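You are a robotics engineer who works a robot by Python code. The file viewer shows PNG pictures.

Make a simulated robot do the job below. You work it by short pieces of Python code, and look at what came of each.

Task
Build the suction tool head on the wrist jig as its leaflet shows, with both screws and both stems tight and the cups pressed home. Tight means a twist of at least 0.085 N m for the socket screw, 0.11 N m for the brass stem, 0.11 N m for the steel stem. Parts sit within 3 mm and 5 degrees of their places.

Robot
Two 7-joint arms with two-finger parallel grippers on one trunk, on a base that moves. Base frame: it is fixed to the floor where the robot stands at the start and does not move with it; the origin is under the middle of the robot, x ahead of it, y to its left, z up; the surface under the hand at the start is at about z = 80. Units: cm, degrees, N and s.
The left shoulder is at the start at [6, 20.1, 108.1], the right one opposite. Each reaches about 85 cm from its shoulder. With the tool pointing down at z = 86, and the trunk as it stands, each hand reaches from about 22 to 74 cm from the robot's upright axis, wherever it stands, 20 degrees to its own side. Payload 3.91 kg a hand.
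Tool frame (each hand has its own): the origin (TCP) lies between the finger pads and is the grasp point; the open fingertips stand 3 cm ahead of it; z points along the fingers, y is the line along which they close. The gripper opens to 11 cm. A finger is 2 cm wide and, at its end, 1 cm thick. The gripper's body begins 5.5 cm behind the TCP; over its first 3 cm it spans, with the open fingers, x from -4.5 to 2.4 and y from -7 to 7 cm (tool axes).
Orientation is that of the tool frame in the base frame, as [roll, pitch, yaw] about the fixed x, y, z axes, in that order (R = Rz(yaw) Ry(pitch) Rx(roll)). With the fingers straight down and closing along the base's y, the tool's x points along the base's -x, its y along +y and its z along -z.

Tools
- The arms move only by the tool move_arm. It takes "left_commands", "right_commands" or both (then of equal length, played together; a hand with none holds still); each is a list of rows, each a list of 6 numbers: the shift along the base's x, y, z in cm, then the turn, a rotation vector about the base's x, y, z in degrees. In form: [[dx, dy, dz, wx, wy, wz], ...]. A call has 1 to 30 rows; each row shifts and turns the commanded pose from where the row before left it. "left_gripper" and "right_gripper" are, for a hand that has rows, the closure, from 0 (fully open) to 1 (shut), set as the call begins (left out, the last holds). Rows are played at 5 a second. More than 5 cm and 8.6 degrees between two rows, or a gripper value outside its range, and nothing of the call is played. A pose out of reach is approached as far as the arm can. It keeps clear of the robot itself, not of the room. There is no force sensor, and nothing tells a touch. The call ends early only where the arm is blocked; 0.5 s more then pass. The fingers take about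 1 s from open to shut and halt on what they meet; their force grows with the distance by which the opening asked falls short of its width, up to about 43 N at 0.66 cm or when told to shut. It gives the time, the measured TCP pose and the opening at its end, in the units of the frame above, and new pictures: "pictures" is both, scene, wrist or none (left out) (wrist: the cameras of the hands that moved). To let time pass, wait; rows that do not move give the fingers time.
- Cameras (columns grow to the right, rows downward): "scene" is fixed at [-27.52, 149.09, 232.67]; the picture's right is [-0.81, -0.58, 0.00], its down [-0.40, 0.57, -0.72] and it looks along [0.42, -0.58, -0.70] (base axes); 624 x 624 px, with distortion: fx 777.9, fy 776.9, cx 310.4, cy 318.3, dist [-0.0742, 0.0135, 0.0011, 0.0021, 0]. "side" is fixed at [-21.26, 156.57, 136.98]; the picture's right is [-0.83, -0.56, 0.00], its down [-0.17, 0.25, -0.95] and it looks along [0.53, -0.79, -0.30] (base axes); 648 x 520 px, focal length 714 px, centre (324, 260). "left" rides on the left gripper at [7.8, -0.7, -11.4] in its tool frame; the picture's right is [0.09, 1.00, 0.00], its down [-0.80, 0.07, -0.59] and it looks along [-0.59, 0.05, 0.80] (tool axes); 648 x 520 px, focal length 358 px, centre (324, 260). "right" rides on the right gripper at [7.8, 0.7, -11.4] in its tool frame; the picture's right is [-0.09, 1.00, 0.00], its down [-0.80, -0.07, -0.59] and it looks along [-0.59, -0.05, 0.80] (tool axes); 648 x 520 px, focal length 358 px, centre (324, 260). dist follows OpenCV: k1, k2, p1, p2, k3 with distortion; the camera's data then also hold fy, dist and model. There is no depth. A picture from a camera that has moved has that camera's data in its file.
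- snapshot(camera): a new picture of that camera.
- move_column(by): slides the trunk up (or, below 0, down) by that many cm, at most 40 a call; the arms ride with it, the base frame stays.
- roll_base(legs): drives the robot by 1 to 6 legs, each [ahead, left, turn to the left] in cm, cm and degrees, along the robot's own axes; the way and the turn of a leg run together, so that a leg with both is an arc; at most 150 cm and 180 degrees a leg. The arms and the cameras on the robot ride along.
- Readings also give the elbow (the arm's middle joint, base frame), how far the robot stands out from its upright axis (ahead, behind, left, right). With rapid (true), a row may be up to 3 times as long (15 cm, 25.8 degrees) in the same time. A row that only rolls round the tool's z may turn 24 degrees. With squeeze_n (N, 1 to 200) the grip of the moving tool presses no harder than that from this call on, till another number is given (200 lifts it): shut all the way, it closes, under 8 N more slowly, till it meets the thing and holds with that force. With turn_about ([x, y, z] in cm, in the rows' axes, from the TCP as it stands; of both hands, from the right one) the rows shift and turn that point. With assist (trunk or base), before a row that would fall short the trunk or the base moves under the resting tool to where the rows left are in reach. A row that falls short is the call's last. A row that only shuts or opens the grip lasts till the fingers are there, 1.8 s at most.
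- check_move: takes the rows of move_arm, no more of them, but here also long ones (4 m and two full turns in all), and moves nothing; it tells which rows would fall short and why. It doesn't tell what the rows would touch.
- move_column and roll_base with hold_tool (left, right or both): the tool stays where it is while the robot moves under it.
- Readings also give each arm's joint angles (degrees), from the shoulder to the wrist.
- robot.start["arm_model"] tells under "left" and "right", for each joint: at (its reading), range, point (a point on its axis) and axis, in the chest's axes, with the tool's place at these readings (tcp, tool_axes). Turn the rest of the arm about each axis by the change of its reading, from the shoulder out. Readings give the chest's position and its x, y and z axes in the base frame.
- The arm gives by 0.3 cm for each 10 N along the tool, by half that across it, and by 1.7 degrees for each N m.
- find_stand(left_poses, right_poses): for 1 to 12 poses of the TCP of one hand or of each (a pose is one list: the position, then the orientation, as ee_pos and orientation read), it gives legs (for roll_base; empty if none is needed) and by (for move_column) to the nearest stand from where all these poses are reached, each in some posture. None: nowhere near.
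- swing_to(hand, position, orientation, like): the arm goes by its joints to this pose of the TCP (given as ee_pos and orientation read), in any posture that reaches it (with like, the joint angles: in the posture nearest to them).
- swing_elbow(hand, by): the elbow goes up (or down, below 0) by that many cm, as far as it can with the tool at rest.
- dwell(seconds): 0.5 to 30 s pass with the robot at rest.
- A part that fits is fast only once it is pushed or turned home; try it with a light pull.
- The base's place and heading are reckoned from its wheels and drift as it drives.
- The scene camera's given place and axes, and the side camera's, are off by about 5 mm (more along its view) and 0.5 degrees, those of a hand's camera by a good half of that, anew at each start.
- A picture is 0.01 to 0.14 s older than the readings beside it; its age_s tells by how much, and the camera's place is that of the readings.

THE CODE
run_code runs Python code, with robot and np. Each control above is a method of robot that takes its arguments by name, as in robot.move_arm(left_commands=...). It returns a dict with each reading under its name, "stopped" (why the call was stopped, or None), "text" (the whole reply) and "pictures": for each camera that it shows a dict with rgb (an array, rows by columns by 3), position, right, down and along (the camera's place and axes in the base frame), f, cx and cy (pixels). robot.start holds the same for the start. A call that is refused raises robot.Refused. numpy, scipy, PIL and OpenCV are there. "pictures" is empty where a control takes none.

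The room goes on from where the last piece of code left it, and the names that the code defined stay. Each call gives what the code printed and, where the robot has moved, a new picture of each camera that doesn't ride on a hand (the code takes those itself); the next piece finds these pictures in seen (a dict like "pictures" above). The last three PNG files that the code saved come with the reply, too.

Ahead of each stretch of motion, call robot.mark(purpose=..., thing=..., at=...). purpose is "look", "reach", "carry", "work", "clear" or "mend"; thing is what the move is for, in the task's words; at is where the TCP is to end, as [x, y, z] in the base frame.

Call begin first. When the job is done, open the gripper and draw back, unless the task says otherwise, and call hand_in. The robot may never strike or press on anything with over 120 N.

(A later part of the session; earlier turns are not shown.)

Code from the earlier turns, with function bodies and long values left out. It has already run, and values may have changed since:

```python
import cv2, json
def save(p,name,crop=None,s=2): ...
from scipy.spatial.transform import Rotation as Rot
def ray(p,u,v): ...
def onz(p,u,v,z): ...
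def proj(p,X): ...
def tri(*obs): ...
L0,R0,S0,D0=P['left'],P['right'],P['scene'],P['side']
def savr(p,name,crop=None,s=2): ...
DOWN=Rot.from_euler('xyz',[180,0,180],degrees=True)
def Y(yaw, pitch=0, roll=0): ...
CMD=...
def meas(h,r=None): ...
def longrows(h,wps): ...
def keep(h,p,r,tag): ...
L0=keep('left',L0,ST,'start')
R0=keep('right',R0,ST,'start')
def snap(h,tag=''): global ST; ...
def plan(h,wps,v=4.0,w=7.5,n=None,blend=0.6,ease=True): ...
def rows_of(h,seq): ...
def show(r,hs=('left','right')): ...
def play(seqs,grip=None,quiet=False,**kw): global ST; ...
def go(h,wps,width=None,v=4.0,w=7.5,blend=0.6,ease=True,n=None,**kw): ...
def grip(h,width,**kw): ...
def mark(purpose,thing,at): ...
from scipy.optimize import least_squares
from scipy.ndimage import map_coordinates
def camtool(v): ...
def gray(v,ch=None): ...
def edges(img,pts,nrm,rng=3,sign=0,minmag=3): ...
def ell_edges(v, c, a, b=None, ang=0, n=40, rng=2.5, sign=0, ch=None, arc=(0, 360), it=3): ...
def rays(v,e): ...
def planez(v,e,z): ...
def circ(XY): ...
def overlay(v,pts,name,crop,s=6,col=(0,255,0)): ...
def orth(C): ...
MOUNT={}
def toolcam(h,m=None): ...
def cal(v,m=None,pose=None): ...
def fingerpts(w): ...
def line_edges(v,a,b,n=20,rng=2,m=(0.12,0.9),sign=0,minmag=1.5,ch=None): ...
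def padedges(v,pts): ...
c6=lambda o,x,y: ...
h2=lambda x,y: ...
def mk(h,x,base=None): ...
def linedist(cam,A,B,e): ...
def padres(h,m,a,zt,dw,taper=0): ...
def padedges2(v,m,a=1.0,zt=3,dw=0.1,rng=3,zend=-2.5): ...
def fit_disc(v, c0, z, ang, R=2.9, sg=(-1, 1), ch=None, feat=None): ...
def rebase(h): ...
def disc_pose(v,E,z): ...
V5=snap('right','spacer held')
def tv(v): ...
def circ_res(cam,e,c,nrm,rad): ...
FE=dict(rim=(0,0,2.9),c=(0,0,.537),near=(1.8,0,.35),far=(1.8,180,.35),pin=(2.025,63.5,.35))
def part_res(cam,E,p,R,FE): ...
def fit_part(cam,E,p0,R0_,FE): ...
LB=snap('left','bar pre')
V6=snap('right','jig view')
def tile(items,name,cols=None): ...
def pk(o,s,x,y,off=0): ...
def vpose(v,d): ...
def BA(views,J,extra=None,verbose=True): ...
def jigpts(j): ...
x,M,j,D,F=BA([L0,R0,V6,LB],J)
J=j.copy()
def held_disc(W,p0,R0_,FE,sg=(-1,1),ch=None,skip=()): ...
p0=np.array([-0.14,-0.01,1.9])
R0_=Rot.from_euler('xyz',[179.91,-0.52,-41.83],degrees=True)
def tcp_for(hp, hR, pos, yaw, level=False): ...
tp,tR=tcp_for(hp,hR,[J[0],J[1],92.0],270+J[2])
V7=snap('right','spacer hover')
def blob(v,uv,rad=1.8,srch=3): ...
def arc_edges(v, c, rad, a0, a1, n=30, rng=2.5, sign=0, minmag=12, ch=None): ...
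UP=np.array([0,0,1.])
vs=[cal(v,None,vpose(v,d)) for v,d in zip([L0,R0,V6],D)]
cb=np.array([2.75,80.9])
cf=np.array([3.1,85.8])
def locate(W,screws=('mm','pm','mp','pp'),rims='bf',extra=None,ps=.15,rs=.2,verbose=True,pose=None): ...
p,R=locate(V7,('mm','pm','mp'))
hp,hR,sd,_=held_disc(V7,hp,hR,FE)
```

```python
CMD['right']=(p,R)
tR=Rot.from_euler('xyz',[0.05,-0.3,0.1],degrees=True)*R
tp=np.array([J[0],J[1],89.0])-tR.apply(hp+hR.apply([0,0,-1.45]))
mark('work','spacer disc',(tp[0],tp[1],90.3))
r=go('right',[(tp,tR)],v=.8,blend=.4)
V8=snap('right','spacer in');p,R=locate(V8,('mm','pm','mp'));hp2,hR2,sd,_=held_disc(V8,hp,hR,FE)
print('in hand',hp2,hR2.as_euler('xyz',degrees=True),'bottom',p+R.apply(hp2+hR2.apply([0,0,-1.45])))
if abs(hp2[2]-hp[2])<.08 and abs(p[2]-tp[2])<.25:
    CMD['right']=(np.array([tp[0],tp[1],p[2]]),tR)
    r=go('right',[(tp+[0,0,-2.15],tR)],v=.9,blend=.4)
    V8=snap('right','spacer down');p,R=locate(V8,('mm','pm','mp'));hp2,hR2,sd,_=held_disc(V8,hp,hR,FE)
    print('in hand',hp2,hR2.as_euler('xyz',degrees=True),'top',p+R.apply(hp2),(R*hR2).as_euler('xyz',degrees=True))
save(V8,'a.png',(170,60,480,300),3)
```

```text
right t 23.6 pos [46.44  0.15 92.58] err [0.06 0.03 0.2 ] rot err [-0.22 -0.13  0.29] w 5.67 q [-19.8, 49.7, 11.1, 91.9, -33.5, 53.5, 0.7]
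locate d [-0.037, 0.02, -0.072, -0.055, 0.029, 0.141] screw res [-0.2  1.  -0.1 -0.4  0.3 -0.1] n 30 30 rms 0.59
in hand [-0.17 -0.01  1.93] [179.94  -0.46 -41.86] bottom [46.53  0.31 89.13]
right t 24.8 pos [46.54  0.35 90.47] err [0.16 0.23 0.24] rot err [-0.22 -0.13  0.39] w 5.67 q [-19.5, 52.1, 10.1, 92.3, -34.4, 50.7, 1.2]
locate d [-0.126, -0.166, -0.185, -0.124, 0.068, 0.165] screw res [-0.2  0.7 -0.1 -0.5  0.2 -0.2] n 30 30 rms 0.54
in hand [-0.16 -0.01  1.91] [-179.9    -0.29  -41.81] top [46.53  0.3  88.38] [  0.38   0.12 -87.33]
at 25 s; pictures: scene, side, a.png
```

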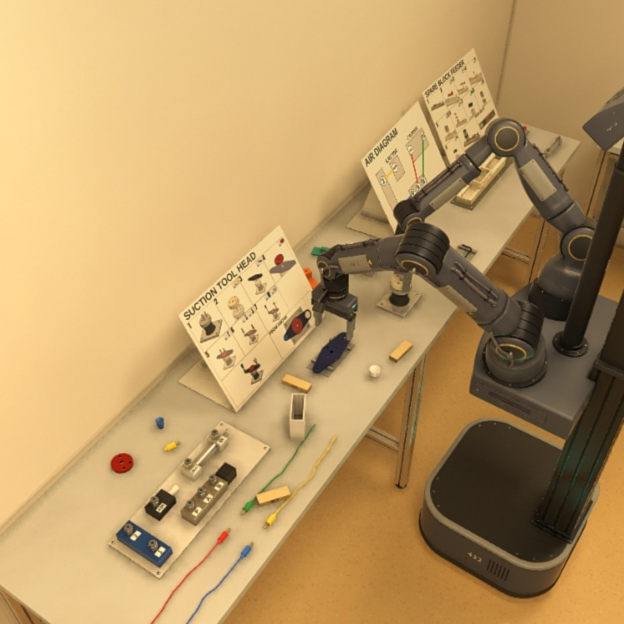

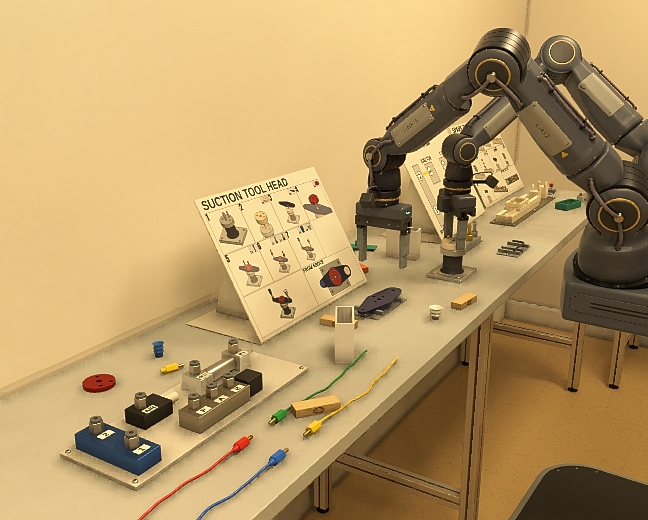

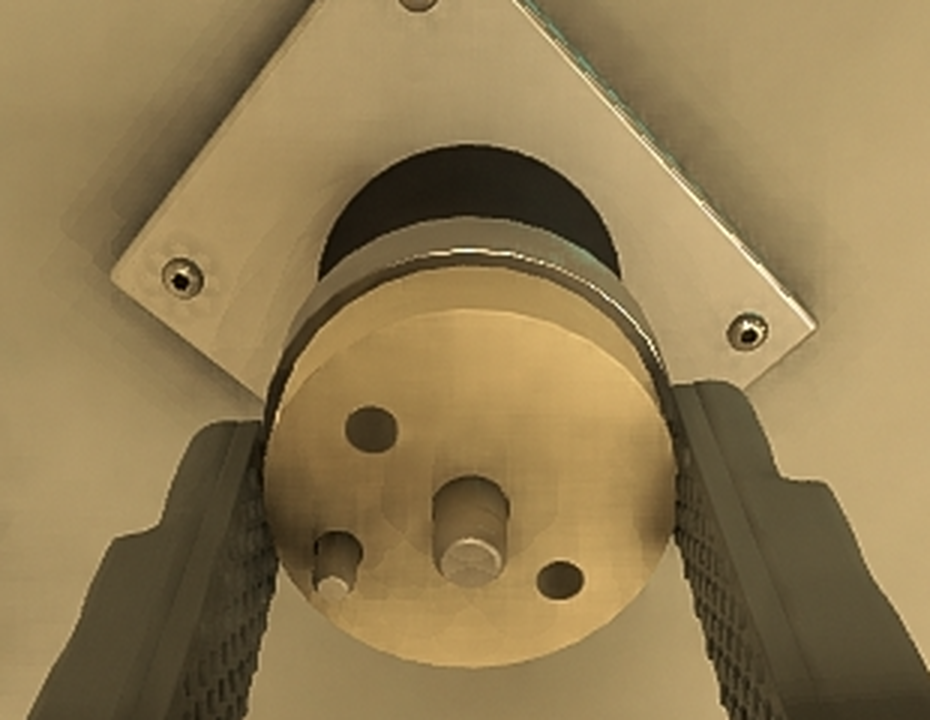

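```python
mark('clear','spacer disc',(41,-23,103))
r=grip('right',7.5,quiet=True)
c0=CMD['right'][0]
r=go('right',[(c0+[0,0,8],CMD['right'][1]),((41,-23,103),Y(15))])
VR=snap('right','rack view');save(VR,'b.png',(100,0,560,330),2.8)
lb=cal(LB)
FB=dict(c=(0,0,.537),near=(1.8,0,.35),far=(1.8,180,.35),pin=(2.025,63.5,.35))
EB={}
for n,(u,v_,a) in dict(c=(579,366,8),near=(571,432,5),far=(586,293,5.3),pin=(643,405,5),wide=(556,587,5),narrow=(613,29,7)).items():
    EB[n]=ell_edges(lb,pk((100,0),2.5,u,v_),a,sign=1 if n!='narrow' else 0,ch=(0,0,1.5))
    if len(EB[n])>8:
        x_,sd=circ(planez(lb,EB[n],81.7));print(n,x_.round(3).tolist(),round(sd,3),len(EB[n]))
print('edge',planez(lb,[pk((100,0),2.5,468,362),pk((100,0),2.5,691,368),pk((100,0),2.5,552,637)],81.7))
print('rest',planez(lb,[pk((100,0),2.5,461,24),pk((100,0),2.5,755,56),pk((100,0),2.5,450,556),pk((100,0),2.5,661,574)],80.25))
print('rails',planez(lb,[pk((100,0),2.5,455,137),pk((100,0),2.5,455,171),pk((100,0),2.5,741,162),pk((100,0),2.5,450,490),pk((100,0),2.5,676,507)],80.9))
tile([(D0,(345,275,415,325),12)],'a.png')
```

```text
right t 28.3 pos [ 41.12 -23.15 103.13] err [ 0.12 -0.15  0.13] rot err [-0.1  -0.03  0.2 ] w 7.49 q [-1.5, 15.1, 3.2, 108.0, -24.2, 60.8, 2.1]
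c [50.429, 29.483, 0.524] 0.022 40
near [50.49, 27.687, 0.331] 0.017 40
far [50.358, 31.356, 0.286] 0.03 39
pin [52.26, 28.655, 0.326] 0.007 40
wide [50.68, 22.68, 0.415] 0.015 40
narrow [50.136, 36.74, 0.306] 0.026 37
edge [[47.56 29.25 81.7 ]
 [53.33 29.83 81.7 ]
 [50.78 20.83 81.7 ]]
rest [[46.81 36.37 80.25]
 [53.53 36.61 80.25]
 [47.31 22.52 80.25]
 [54.06 22.72 80.25]]
rails [[46.86 34.21 80.9 ]
 [46.9  33.5  80.9 ]
 [53.61 34.54 80.9 ]
 [47.23 25.14 80.9 ]
 [53.92 25.44 80.9 ]]
at 28 s; pictures: scene, side, b.png, a.png
```

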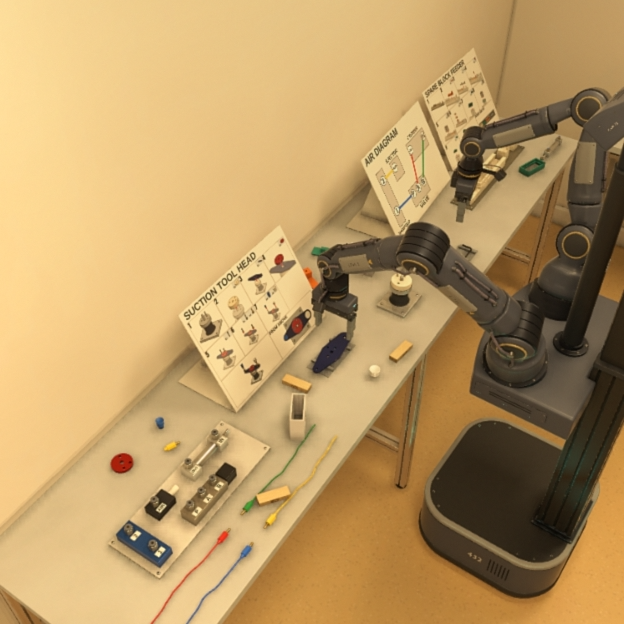

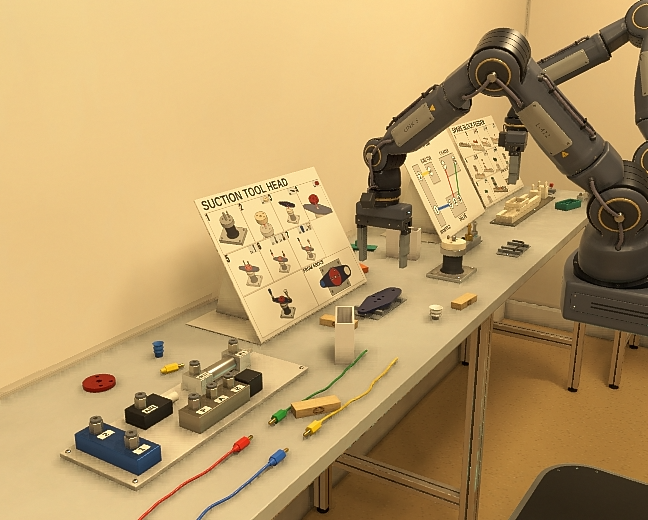

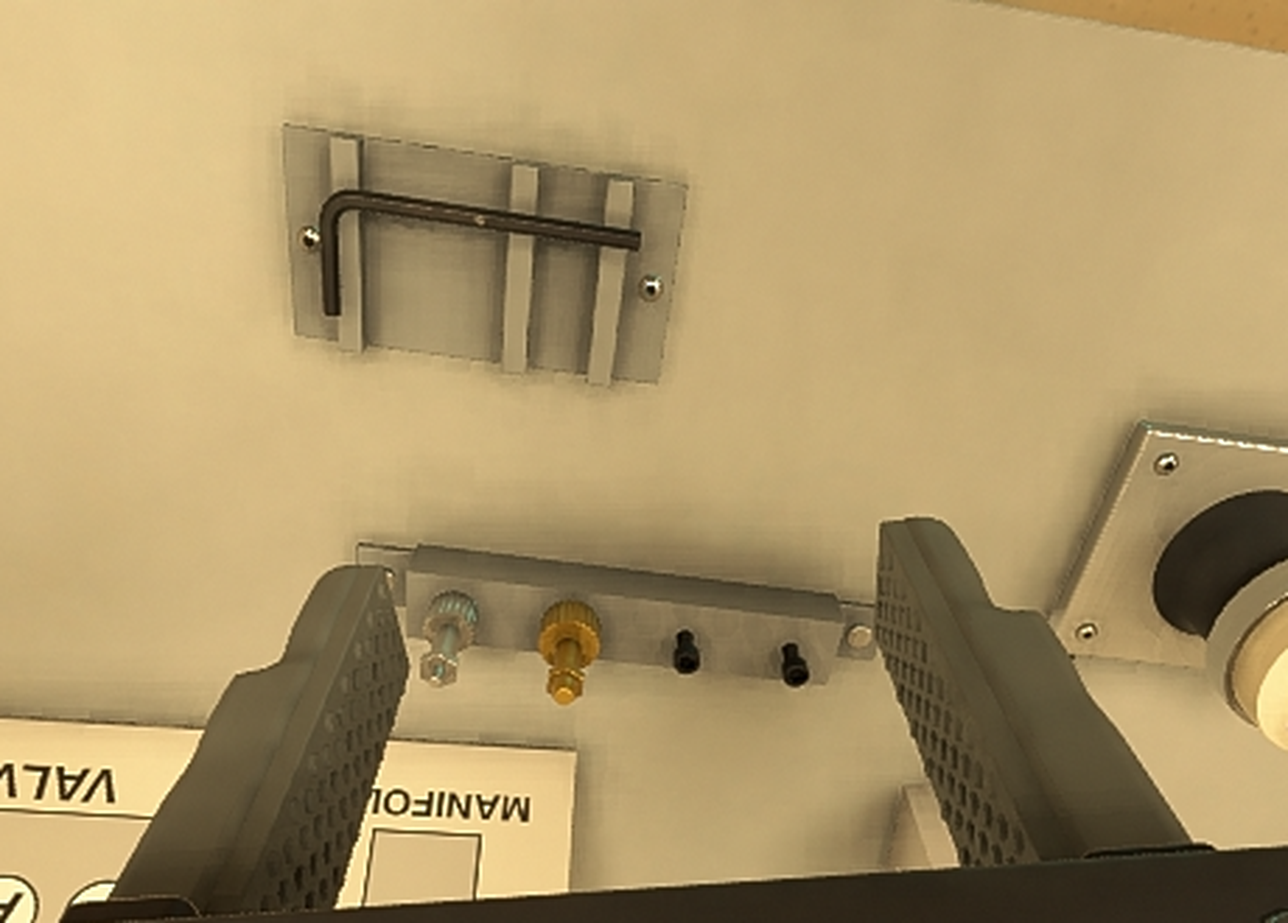

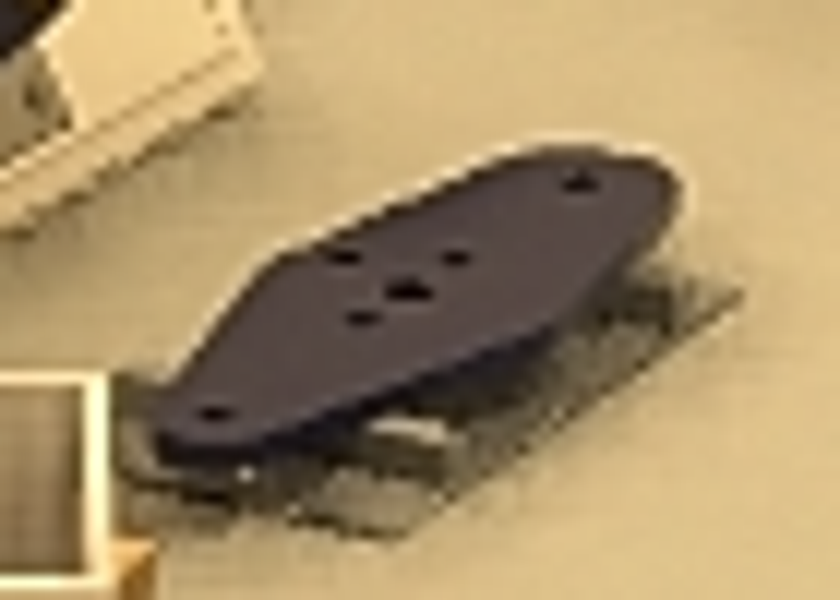

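```python
CMD['left']=vpose(LB,D[3])
mark('reach','dark bar',(50.43,29.48,84.2))
r=go('left',[((50.43,29.48,87),Y(-87.8)),((50.43,29.48,84.2),Y(-87.8))],v=3)
LB2=snap('left','bar open');save(LB2,'a.png',(190,0,460,330),3.5)
```

```text
left t 30.5 pos [50.51 29.38 84.07] err [ 0.08 -0.1  -0.13] rot err [-0.19 -0.31 -0.2 ] w 8.51 q [16.2, 46.4, 5.0, 92.0, -35.2, 42.3, -74.4]
at 31 s; pictures: scene, side, a.png
```

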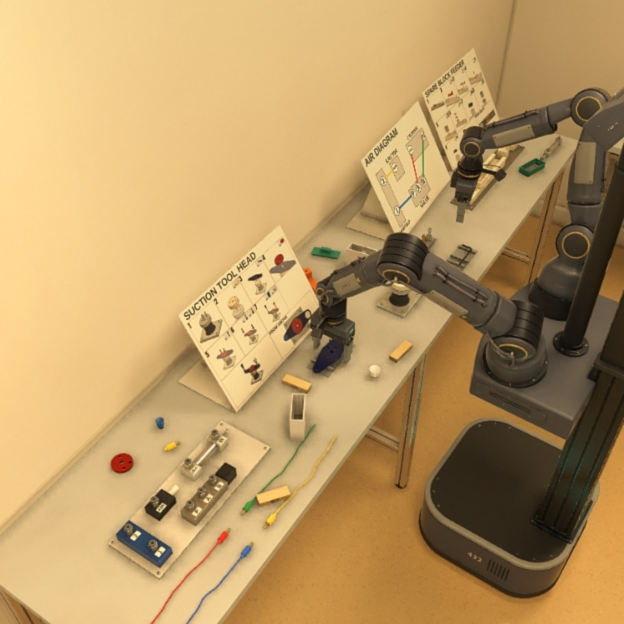

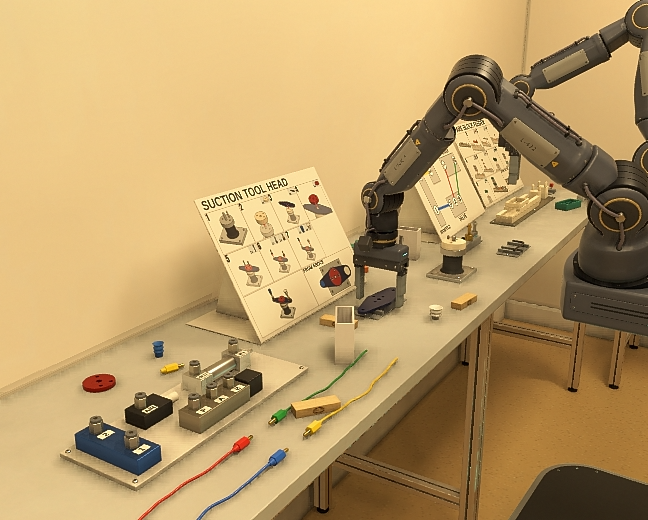

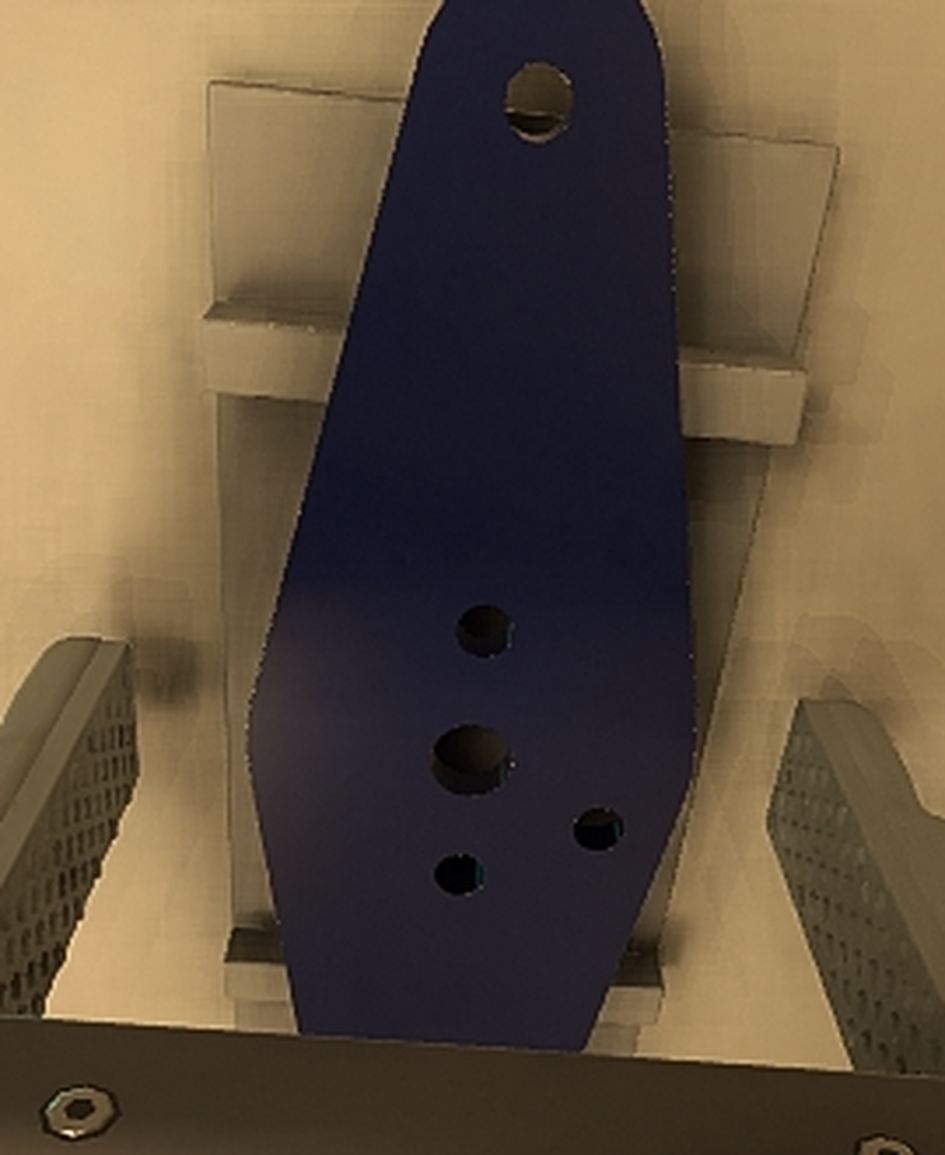

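```python
def bar_edges(cam,p,R,FB):
    E={}
    for n,f_ in FB.items():
        rr,a,rad=f_[:3];th=np.linspace(0,2*np.pi,24,endpoint=False)
        X=p+R.apply(np.stack([rr*np.cos(np.radians(a))+rad*np.cos(th),rr*np.sin(np.radians(a))+rad*np.sin(th),0*th],1))
        uv=proj(cam,X)
        if uv[:,1].min()<4 or uv[:,1].max()>295: continue
        (cx,cy),(A,B),an=cv2.fitEllipse(uv.astype(np.float32))
        E[n]=ell_edges(cam,(cx,cy),A/2,B/2,an,rng=2.5,sign=1 if n!='narrow' else -1,ch=(0,0,2) if n!='narrow' else (1,1,0),it=1)
    return E
lb=cal(LB2)
for n,(u,v_,a) in dict(c=(472,760,10.5),near=(459,874,6.3),far=(484,631,7.5),pin=(598,829,6.5),narrow=(538,102,10.5)).items():
    EB[n]=ell_edges(lb,pk((190,0),3.5,u,v_),a,sign=1 if n!='narrow' else -1,ch=(0,0,2) if n!='narrow' else (1,1,0))
    x_,sd=circ(planez(lb,EB[n],81.8));print(n,x_.round(3).tolist(),round(sd,3),len(EB[n]))
print('edge',planez(lb,[pk((190,0),3.5,247,737),pk((190,0),3.5,696,765)],81.8))
for zt in(81.8,):
    far=planez(lb,[pk((190,0),3.5,470,795)],zt)[0]
    for zb in(81.2,81.1,81.0,80.9):print(zb,planez(lb,[pk((190,0),3.5,471,767)],zb)[0],far)
print('rail',tri((lb,*pk((190,0),3.5,204,319)),(cal(LB),*pk((100,0),2.5,455,137))),tri((lb,*pk((190,0),3.5,797,443)),(cal(LB),*pk((100,0),2.5,738,198))),tri((lb,*pk((190,0),3.5,210,82)),(cal(LB),*pk((100,0),2.5,461,24))))
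```

```text
c [50.63, 29.422, 0.517] 0.016 40
near [50.676, 27.63, 0.319] 0.028 40
far [50.561, 31.202, 0.331] 0.015 40
pin [52.452, 28.593, 0.332] 0.016 40
narrow [50.379, 36.555, 0.319] 0.011 38
edge [[47.77 29.43 81.8 ]
 [53.51 29.71 81.8 ]]
81.2 [50.69 28.99 81.2 ] [50.68 28.92 81.8 ]
81.1 [50.7  28.94 81.1 ] [50.68 28.92 81.8 ]
81.0 [50.7  28.88 81.  ] [50.68 28.92 81.8 ]
80.9 [50.71 28.82 80.9 ] [50.68 28.92 81.8 ]
rail (array([46.95, 34.1 , 80.65]), array([0.13, 0.13])) (array([53.36, 34.07, 82.86]), array([0.01, 0.01])) (array([46.72, 36.2 , 78.53]), array([0.12, 0.12]))
at 31 s; pictures: none, as the robot has not moved
```

```python
r=grip('left',0)
LB3=snap('left','bar held')
FB=dict(c=(0,0,.53),near=(1.8,0,.335),far=(1.8,180,.335),pin=(2.025,63.5,.335),narrow=(7.19,180,.325))
bp=np.array([0,0,2.37]);bR=Y(-87.8).inv()*Rot.from_euler('z',272.0,degrees=True)
for it in range(2):
    Eb=bar_edges(tv(LB3),bp,bR,FB);bp,bR,sd=fit_part(tv(LB3),Eb,bp,bR,FB)
print(bp,bR.as_euler('xyz',degrees=True),sd)
if 5.4<r['left_width']<5.9:
    mark('carry','dark bar',(J[0],J[1],91.5))
    c0=CMD['left'][0]
    r=go('left',[(c0+[-.5,-1,8],Y(-87.8)),((J[0],J[1]+8,96),Y(-87.8)),((J[0],J[1],94),Y(-87.8))])
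LB4=snap('left','bar hover');save(LB4,'a.png',(170,0,480,330),3.5)
```

```text
left t 31.9 pos [50.35 29.47 84.15] err [-0.08 -0.01 -0.05] rot err [-0.19 -0.21 -0.2 ] w 5.66 q [16.1, 46.4, 5.0, 91.8, -35.2, 42.5, -74.5]
[0.08 0.   2.44] [179.19  -0.46 179.85] 0.3513133322694637
left t 35.5 pos [46.83  0.33 94.08] err [0.32 0.06 0.08] rot err [-0.2   0.09 -0.2 ] w 5.66 q [-19.8, 48.0, 10.7, 91.4, -31.6, 55.2, -38.9]
at 35 s; pictures: scene, side, a.png
```

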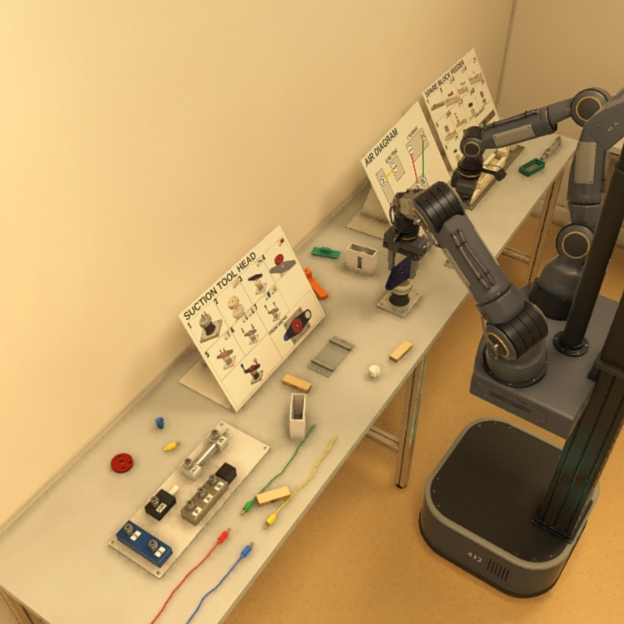

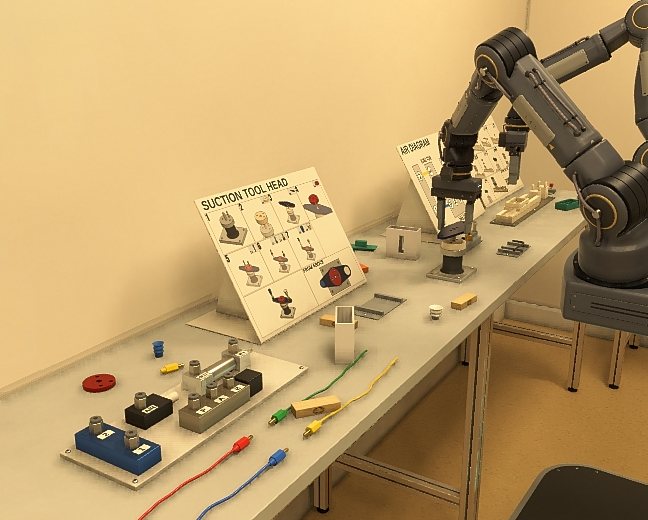

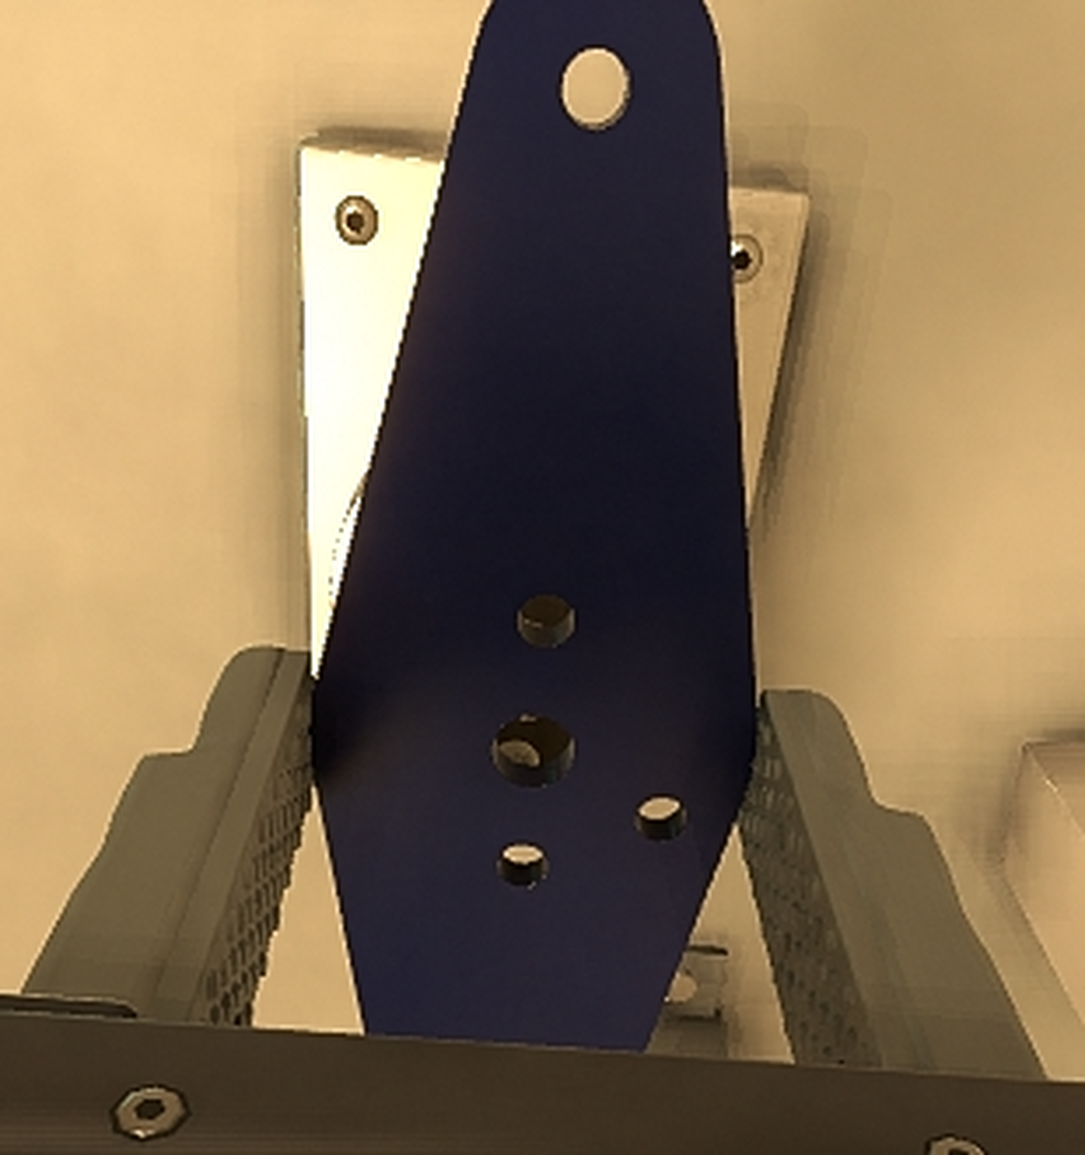

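```python
tile([(LB4,(255,45,295,85),10),(LB4,(362,55,402,95),10),(LB4,(345,262,385,302),10)],'a.png')
Rv=snap('right','watch bar');tile([(Rv,(450,130,648,330),4)],'b.png')
def locate_pts(W,obs,ps=.15,rs=.2,extra=None):
    def f(d):
        c=cal(W,None,vpose(W,d));o=[(proj(c,X)-uv)/s for X,uv,s in obs]
        if extra:o.append(extra(c))
        o.append(d/np.array([ps]*3+[rs]*3));return np.concatenate(o)
    s=least_squares(f,np.zeros(6));print('d',s.x.round(3).tolist(),'res',s.fun[:2*len(obs)].round(1))
    W['pose']=vpose(W,s.x);return W['pose']
jp=jigpts(J);o=(170,0)
p,R=locate_pts(LB4,[(jp['mp'],blob(LB4,pk(o,3.5,355,221)),.25),(jp['pp'],pk(o,3.5,742,260),.4),(F['rack'],pk(o,3.5,681,987),.6)])
Eb={n:ell_edges(tv(LB4),pk(o,3.5,u,v_),a,sign=0,ch=(0,0,2),it=2) for n,(u,v_,a) in dict(narrow=(596,88,10.7)).items()}
print({n:proj(tv(LB4),bp+bR.apply([f_[0]*np.cos(np.radians(f_[1])),f_[0]*np.sin(np.radians(f_[1])),0]))-pk(o,3.5,*q) for (n,f_),q in zip(FB.items(),[(533,751),(523,865),(546,620),(661,817),(596,88)])})
print('bar top',p+R.apply(bp),(R*bR).as_euler('xyz',degrees=True))
c=cal(LB4,None,(p,R));print('near hole of spacer seen at',(proj(c,jp['near']+[0,0,1.44])+.5-o)*3.5)
```

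```text
d [-0.181, -0.065, -0.16, -0.134, 0.063, -0.157] res [ 0.7  0.2 -0.9 -0.6 -1.1  0.7]
{'c': array([-0.03,  0.3 ]), 'near': array([-0.3 ,  0.35]), 'far': array([-0.17,  0.47]), 'pin': array([0.19, 0.88]), 'narrow': array([0.1 , 0.69])}
bar top [46.64  0.33 91.48] [ -0.98   0.13 -88.01]
near hole of spacer seen at [516.04 756.58]
at 35 s; pictures: a.png, b.png
```

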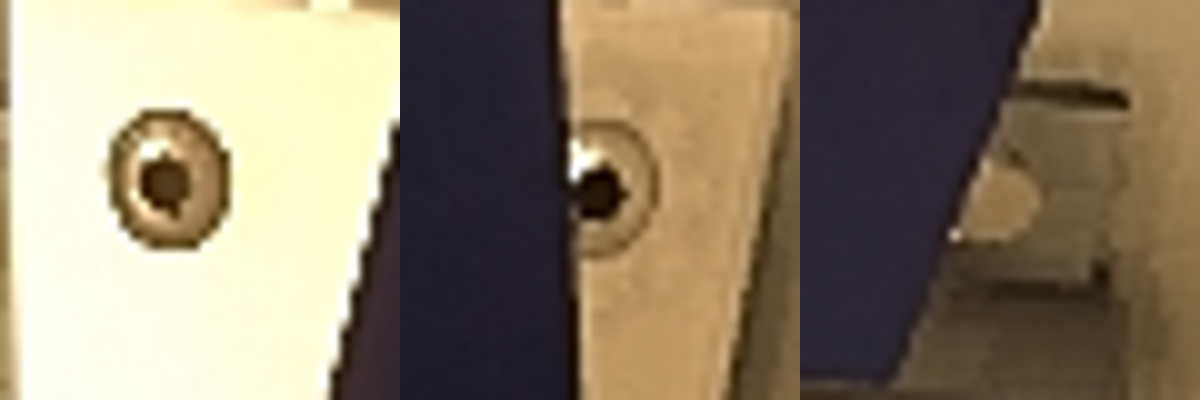

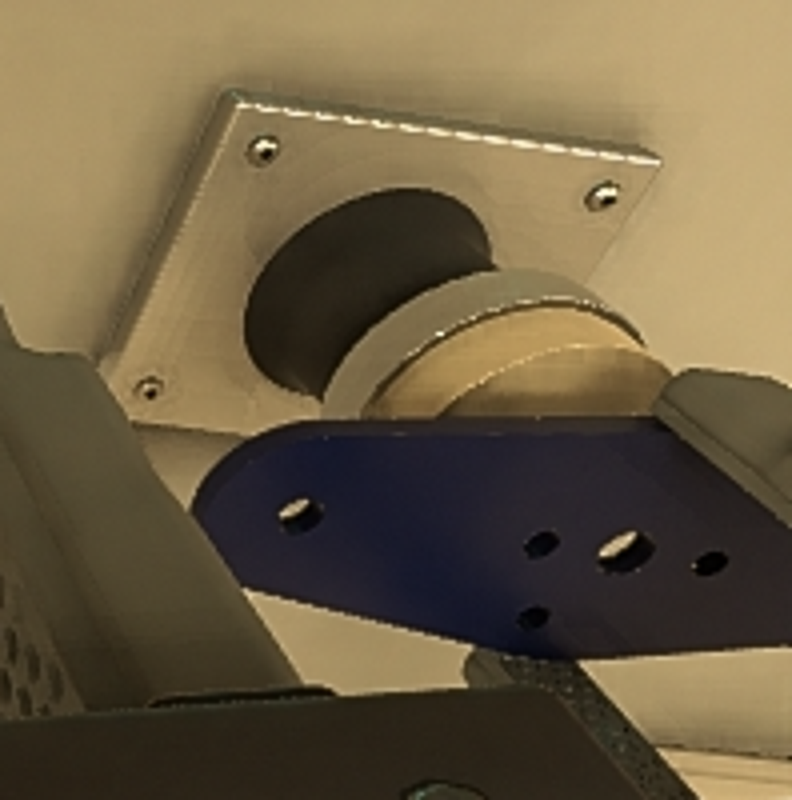

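```python
locate(Rv,('mm','pm','mp'));cr=cal(Rv,None,Rv['pose']);cl=cal(LB4,None,LB4['pose'])
for n,a,b in [('c',(533,751),(626,552)),('near',(523,865),(541,544)),('far',(546,620),(710,563)),('pin',(661,817),(533,618))]:
    print(n,*tri((cl,*pk(o,3.5,*a)),(cr,*pk((450,130),4,*b))))
print('wide',planez(cr,[pk((450,130),4,300,515)],91.55),'narrow',planez(cl,[pk(o,3.5,596,88)],91.4))
```

```text
locate d [-0.031, 0.015, 0.066, -0.261, 0.113, 0.072] screw res [-0.4 -0.6 -0.2 -0.4 -0.2 -0.5] n 30 30 rms 0.56
c [46.61  0.37 91.51] [0.03 0.03]
near [46.7  -1.41 91.53] [0.01 0.01]
far [46.56  2.17 91.52] [0.03 0.03]
pin [48.45 -0.42 91.52] [0. 0.]
wide [[46.85 -6.43 91.55]] narrow [[46.39  7.53 91.4 ]]
at 35 s; pictures: none, as the robot has not moved
```

```python
def rel(h,steps,**kw):
    # steps: list of (shift, rotvec) from the present command
    p,R=CMD[h];w=[]
    for s in steps:
        s=np.array(list(s)+[0]*(6-len(s)),float);w.append((p+s[:3],Rot.from_rotvec(s[3:],degrees=True)*R))
    return go(h,w,**kw)
mark('work','dark bar',(J[0],J[1],91.55))
r=rel('left',[(-.11,-.08,-.6,0,0,.2),(-.11,-.08,-1.65,0,0,.2)],v=.7,blend=.4)
def barcheck():
    W=snap('left','bar in');Rv=snap('right','watch bar');locate(Rv,('mm','pm','mp'));cr=cal(Rv,None,Rv['pose'])
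    return W,Rv,cr
W,Rv,cr=barcheck()
tile([(W,(270,150,390,280),5),(Rv,(480,170,648,310),5)],'a.png')
```

```text
left t 36.7 pos [46.6   0.28 92.45] err [0.2  0.09 0.1 ] rot err [-0.2  -0.01 -0.4 ] w 5.66 q [-19.8, 49.5, 10.0, 92.2, -32.5, 52.8, -38.0]
locate d [-0.033, -0.009, 0.088, -0.259, 0.096, 0.099] screw res [-0.7 -0.6 -0.3 -0.4 -0.2 -0.5] n 30 27 rms 0.64
at 37 s; pictures: scene, side, a.png
```

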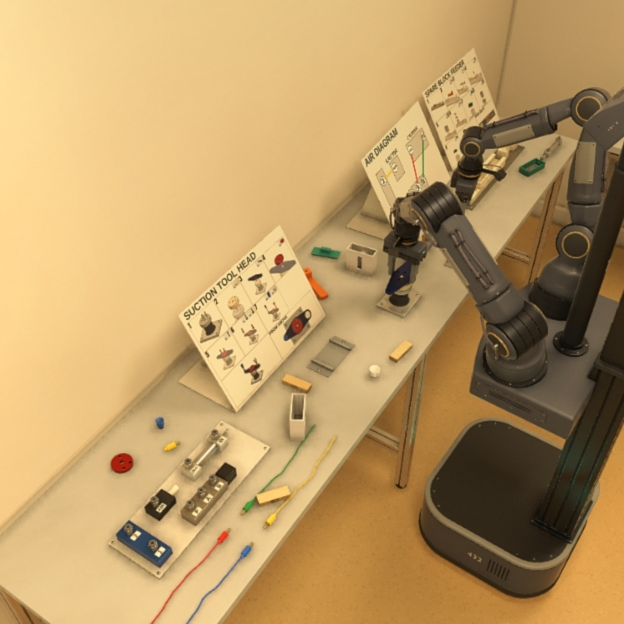

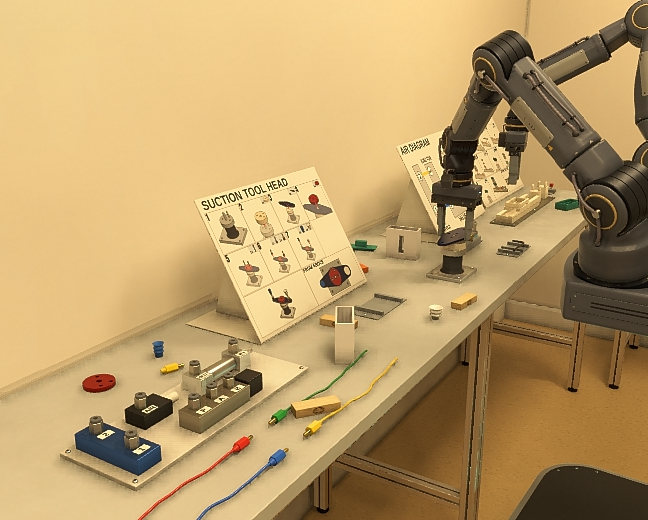

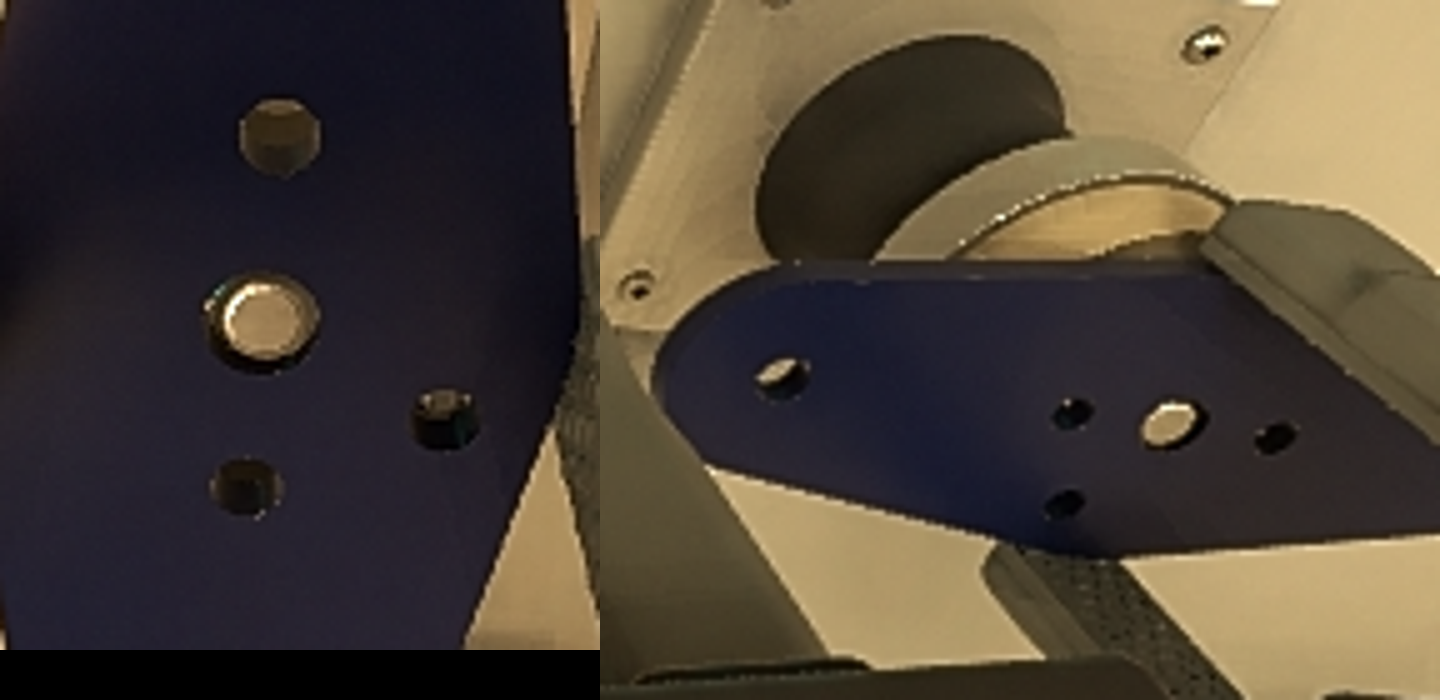

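```python
r=rel('left',[(0,0,-.82)],v=.6,blend=.3)
W,Rv,cr=barcheck()
mark('clear','dark bar',(44,22,104))
r=grip('left',7.5,quiet=True)
c0=CMD['left'][0]
r=go('left',[(c0+[0,0,7],CMD['left'][1]),((44,20,104),Y(-20))])
LC=snap('left','after bar');Rv2=snap('right','after bar')
tile([(W,(270,150,390,280),4),(Rv2,(450,140,648,310),4.5)],'a.png');savr(LC,'b.png',None,1.8)
S=seen['scene']
print('leg foot',onz(S0,402,487,0),'leg top',onz(S0,422,362,76),'left leg',onz(S0,15,598,76),'table corners',onz(S0,0,585,80),onz(S0,52,623,80),onz(S0,0,532,80))
print('chassis',[onz(S0,u,v_,28) for u,v_ in[(425,492),(470,424),(540,570),(432,512)]],[onz(S0,u,v_,4) for u,v_ in[(420,520),(430,548),(535,597)]])
```

```text
left t 37.5 pos [46.54  0.21 91.62] err [0.14 0.02 0.09] rot err [-0.19 -0.31 -0.3 ] w 5.66 q [-19.7, 50.3, 9.6, 92.5, -32.9, 51.6, -37.7]
locate d [-0.027, 0.022, 0.069, -0.282, 0.112, 0.065] screw res [-0.4 -0.8 -0.3 -0.3 -0.3 -0.5] n 30 22 rms 0.63
left t 42.1 pos [ 44.04  20.07 103.92] err [ 0.04  0.07 -0.08] rot err [0.  0.  0.1] w 7.48 q [-12.4, 20.4, -4.8, 101.2, -20.6, 62.7, -2.0]
leg foot [35.59  5.04  0.  ] leg top [31.11 14.23 76.  ] left leg [ 67.65 124.69  76.  ] table corners [ 70.11 125.31  80.  ] [ 54.8  124.33  80.  ] [ 80.27 117.04  80.  ]
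chassis [array([21.28, 19.85, 28.  ]), array([ 22.17, -11.92,  28.  ]), array([-18.69,  23.81,  28.  ]), array([16.03, 24.82, 28.  ])] [array([22.91, 15.26,  4.  ]), array([15.04, 22.45,  4.  ]), array([-20.17,  18.54,   4.  ])]
at 42 s; pictures: scene, side, a.png, b.png
```

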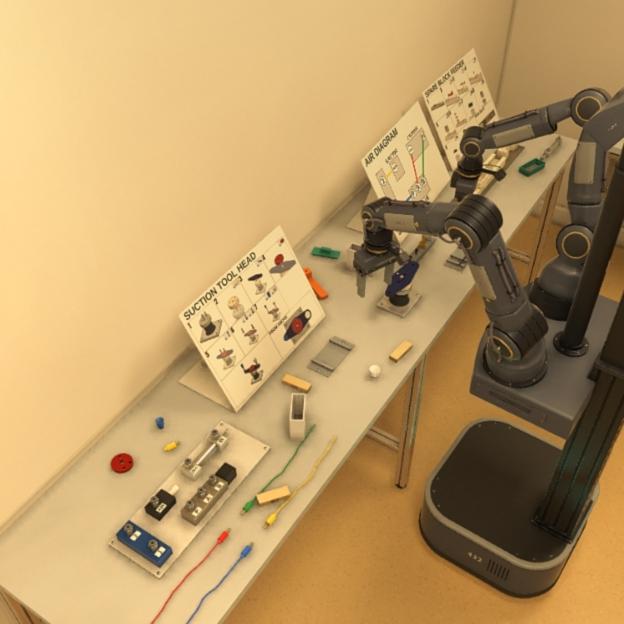

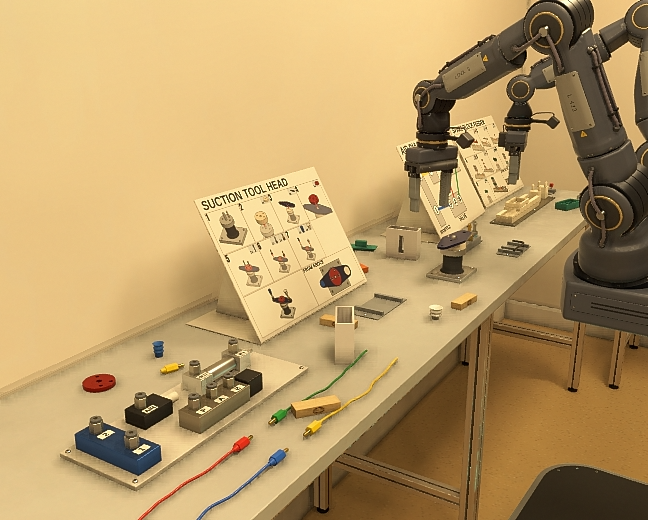

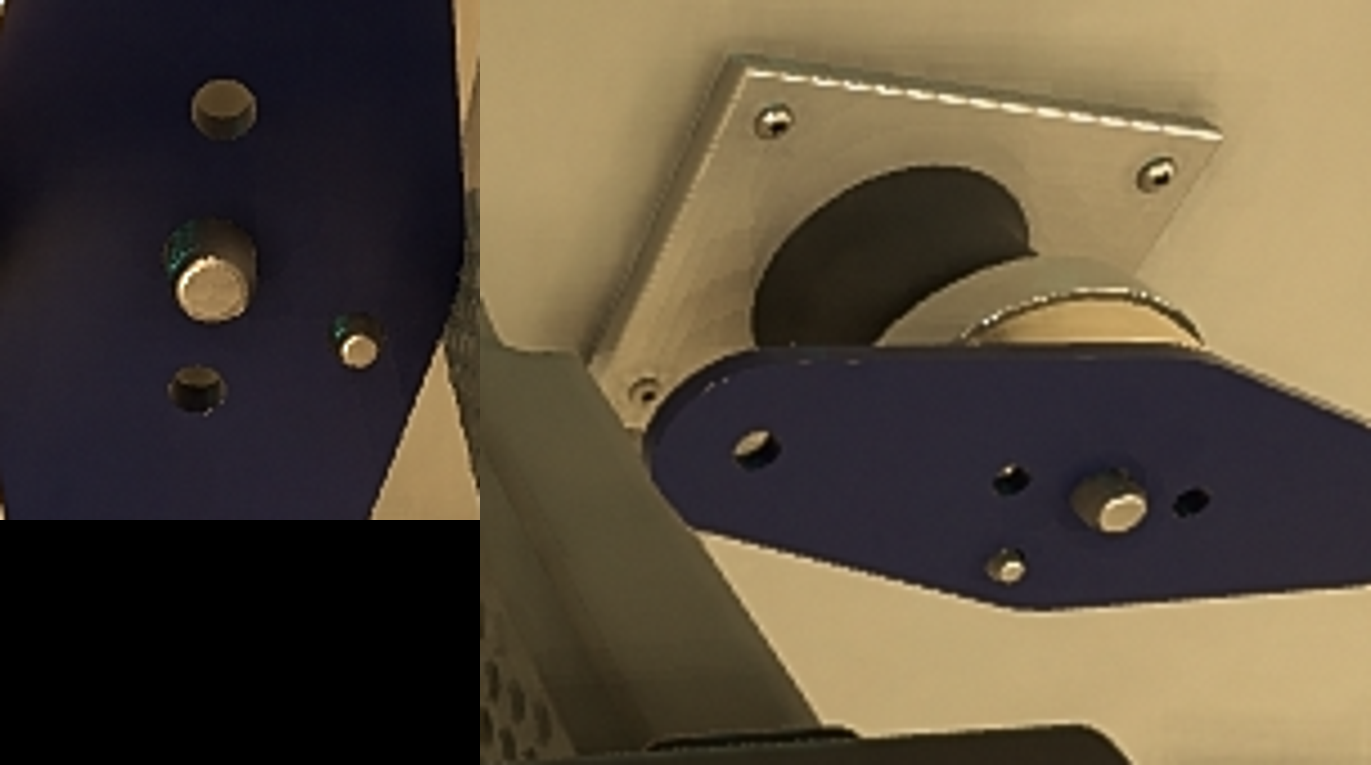

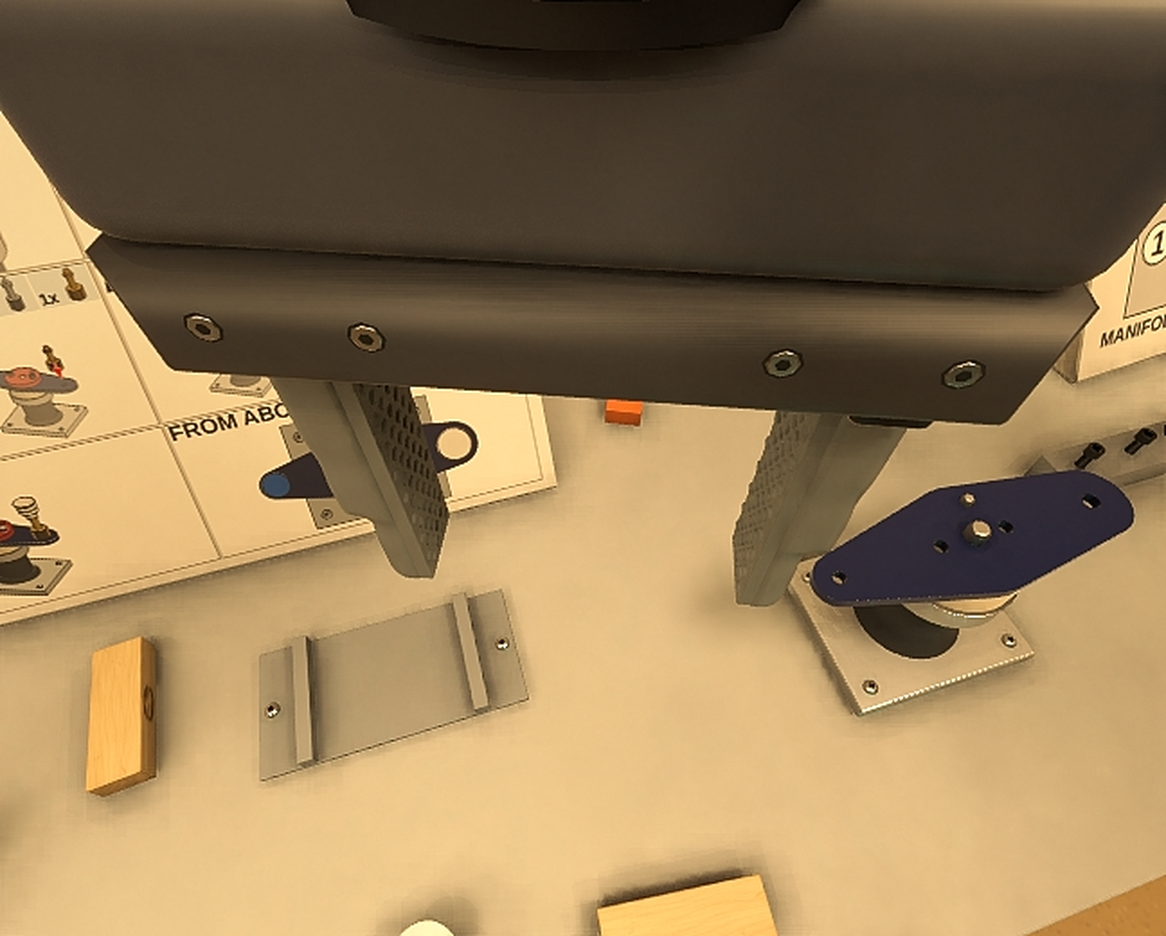

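```python
mark('reach','red cap and blue cup',(71,87.8,83.2))
r=robot.roll_base(legs=[[1,45,0],[8,36,0]]);ST=r;print(r['text'])
rebase('left');rebase('right')
LD=snap('left','at red');RD=snap('right','at blue')
tile([(LD,(0,0,648,400),1.1),(RD,(0,0,648,400),1.1)],'a.png')
```

```text
t: 46.9
left_ee_pos: [52.94, 100.65, 103.92]
left_orientation: [-179.9, -0.1, 159.5]
left_width: 7.48
left_joint angles: [-12.4, 20.3, -4.8, 101.3, -20.6, 62.7, -2.0]
left_elbow: [26.49, 109.37, 138.76]
right_ee_pos: [49.68, 57.55, 103.12]
right_orientation: [-180.0, -0.1, -165.3]
right_width: 7.49
right_joint angles: [-1.5, 15.2, 3.2, 107.9, -24.2, 60.9, 2.0]
right_elbow: [23.48, 49.63, 138.73]
trunk travel left (down, up): [-52.5, 6.5]
robot x, y, heading: [8.43, 80.86, -0.6]
stands out: [49.0, 28.7, 35.1, 37.9]
chest position: [8.93, 80.98, 108.04]
chest axes: [[1.0, -0.007, -0.0016], [0.007, 1.0, 0.0007], [0.0016, -0.0007, 1.0]]
at 47 s; pictures: scene, side, a.png
```

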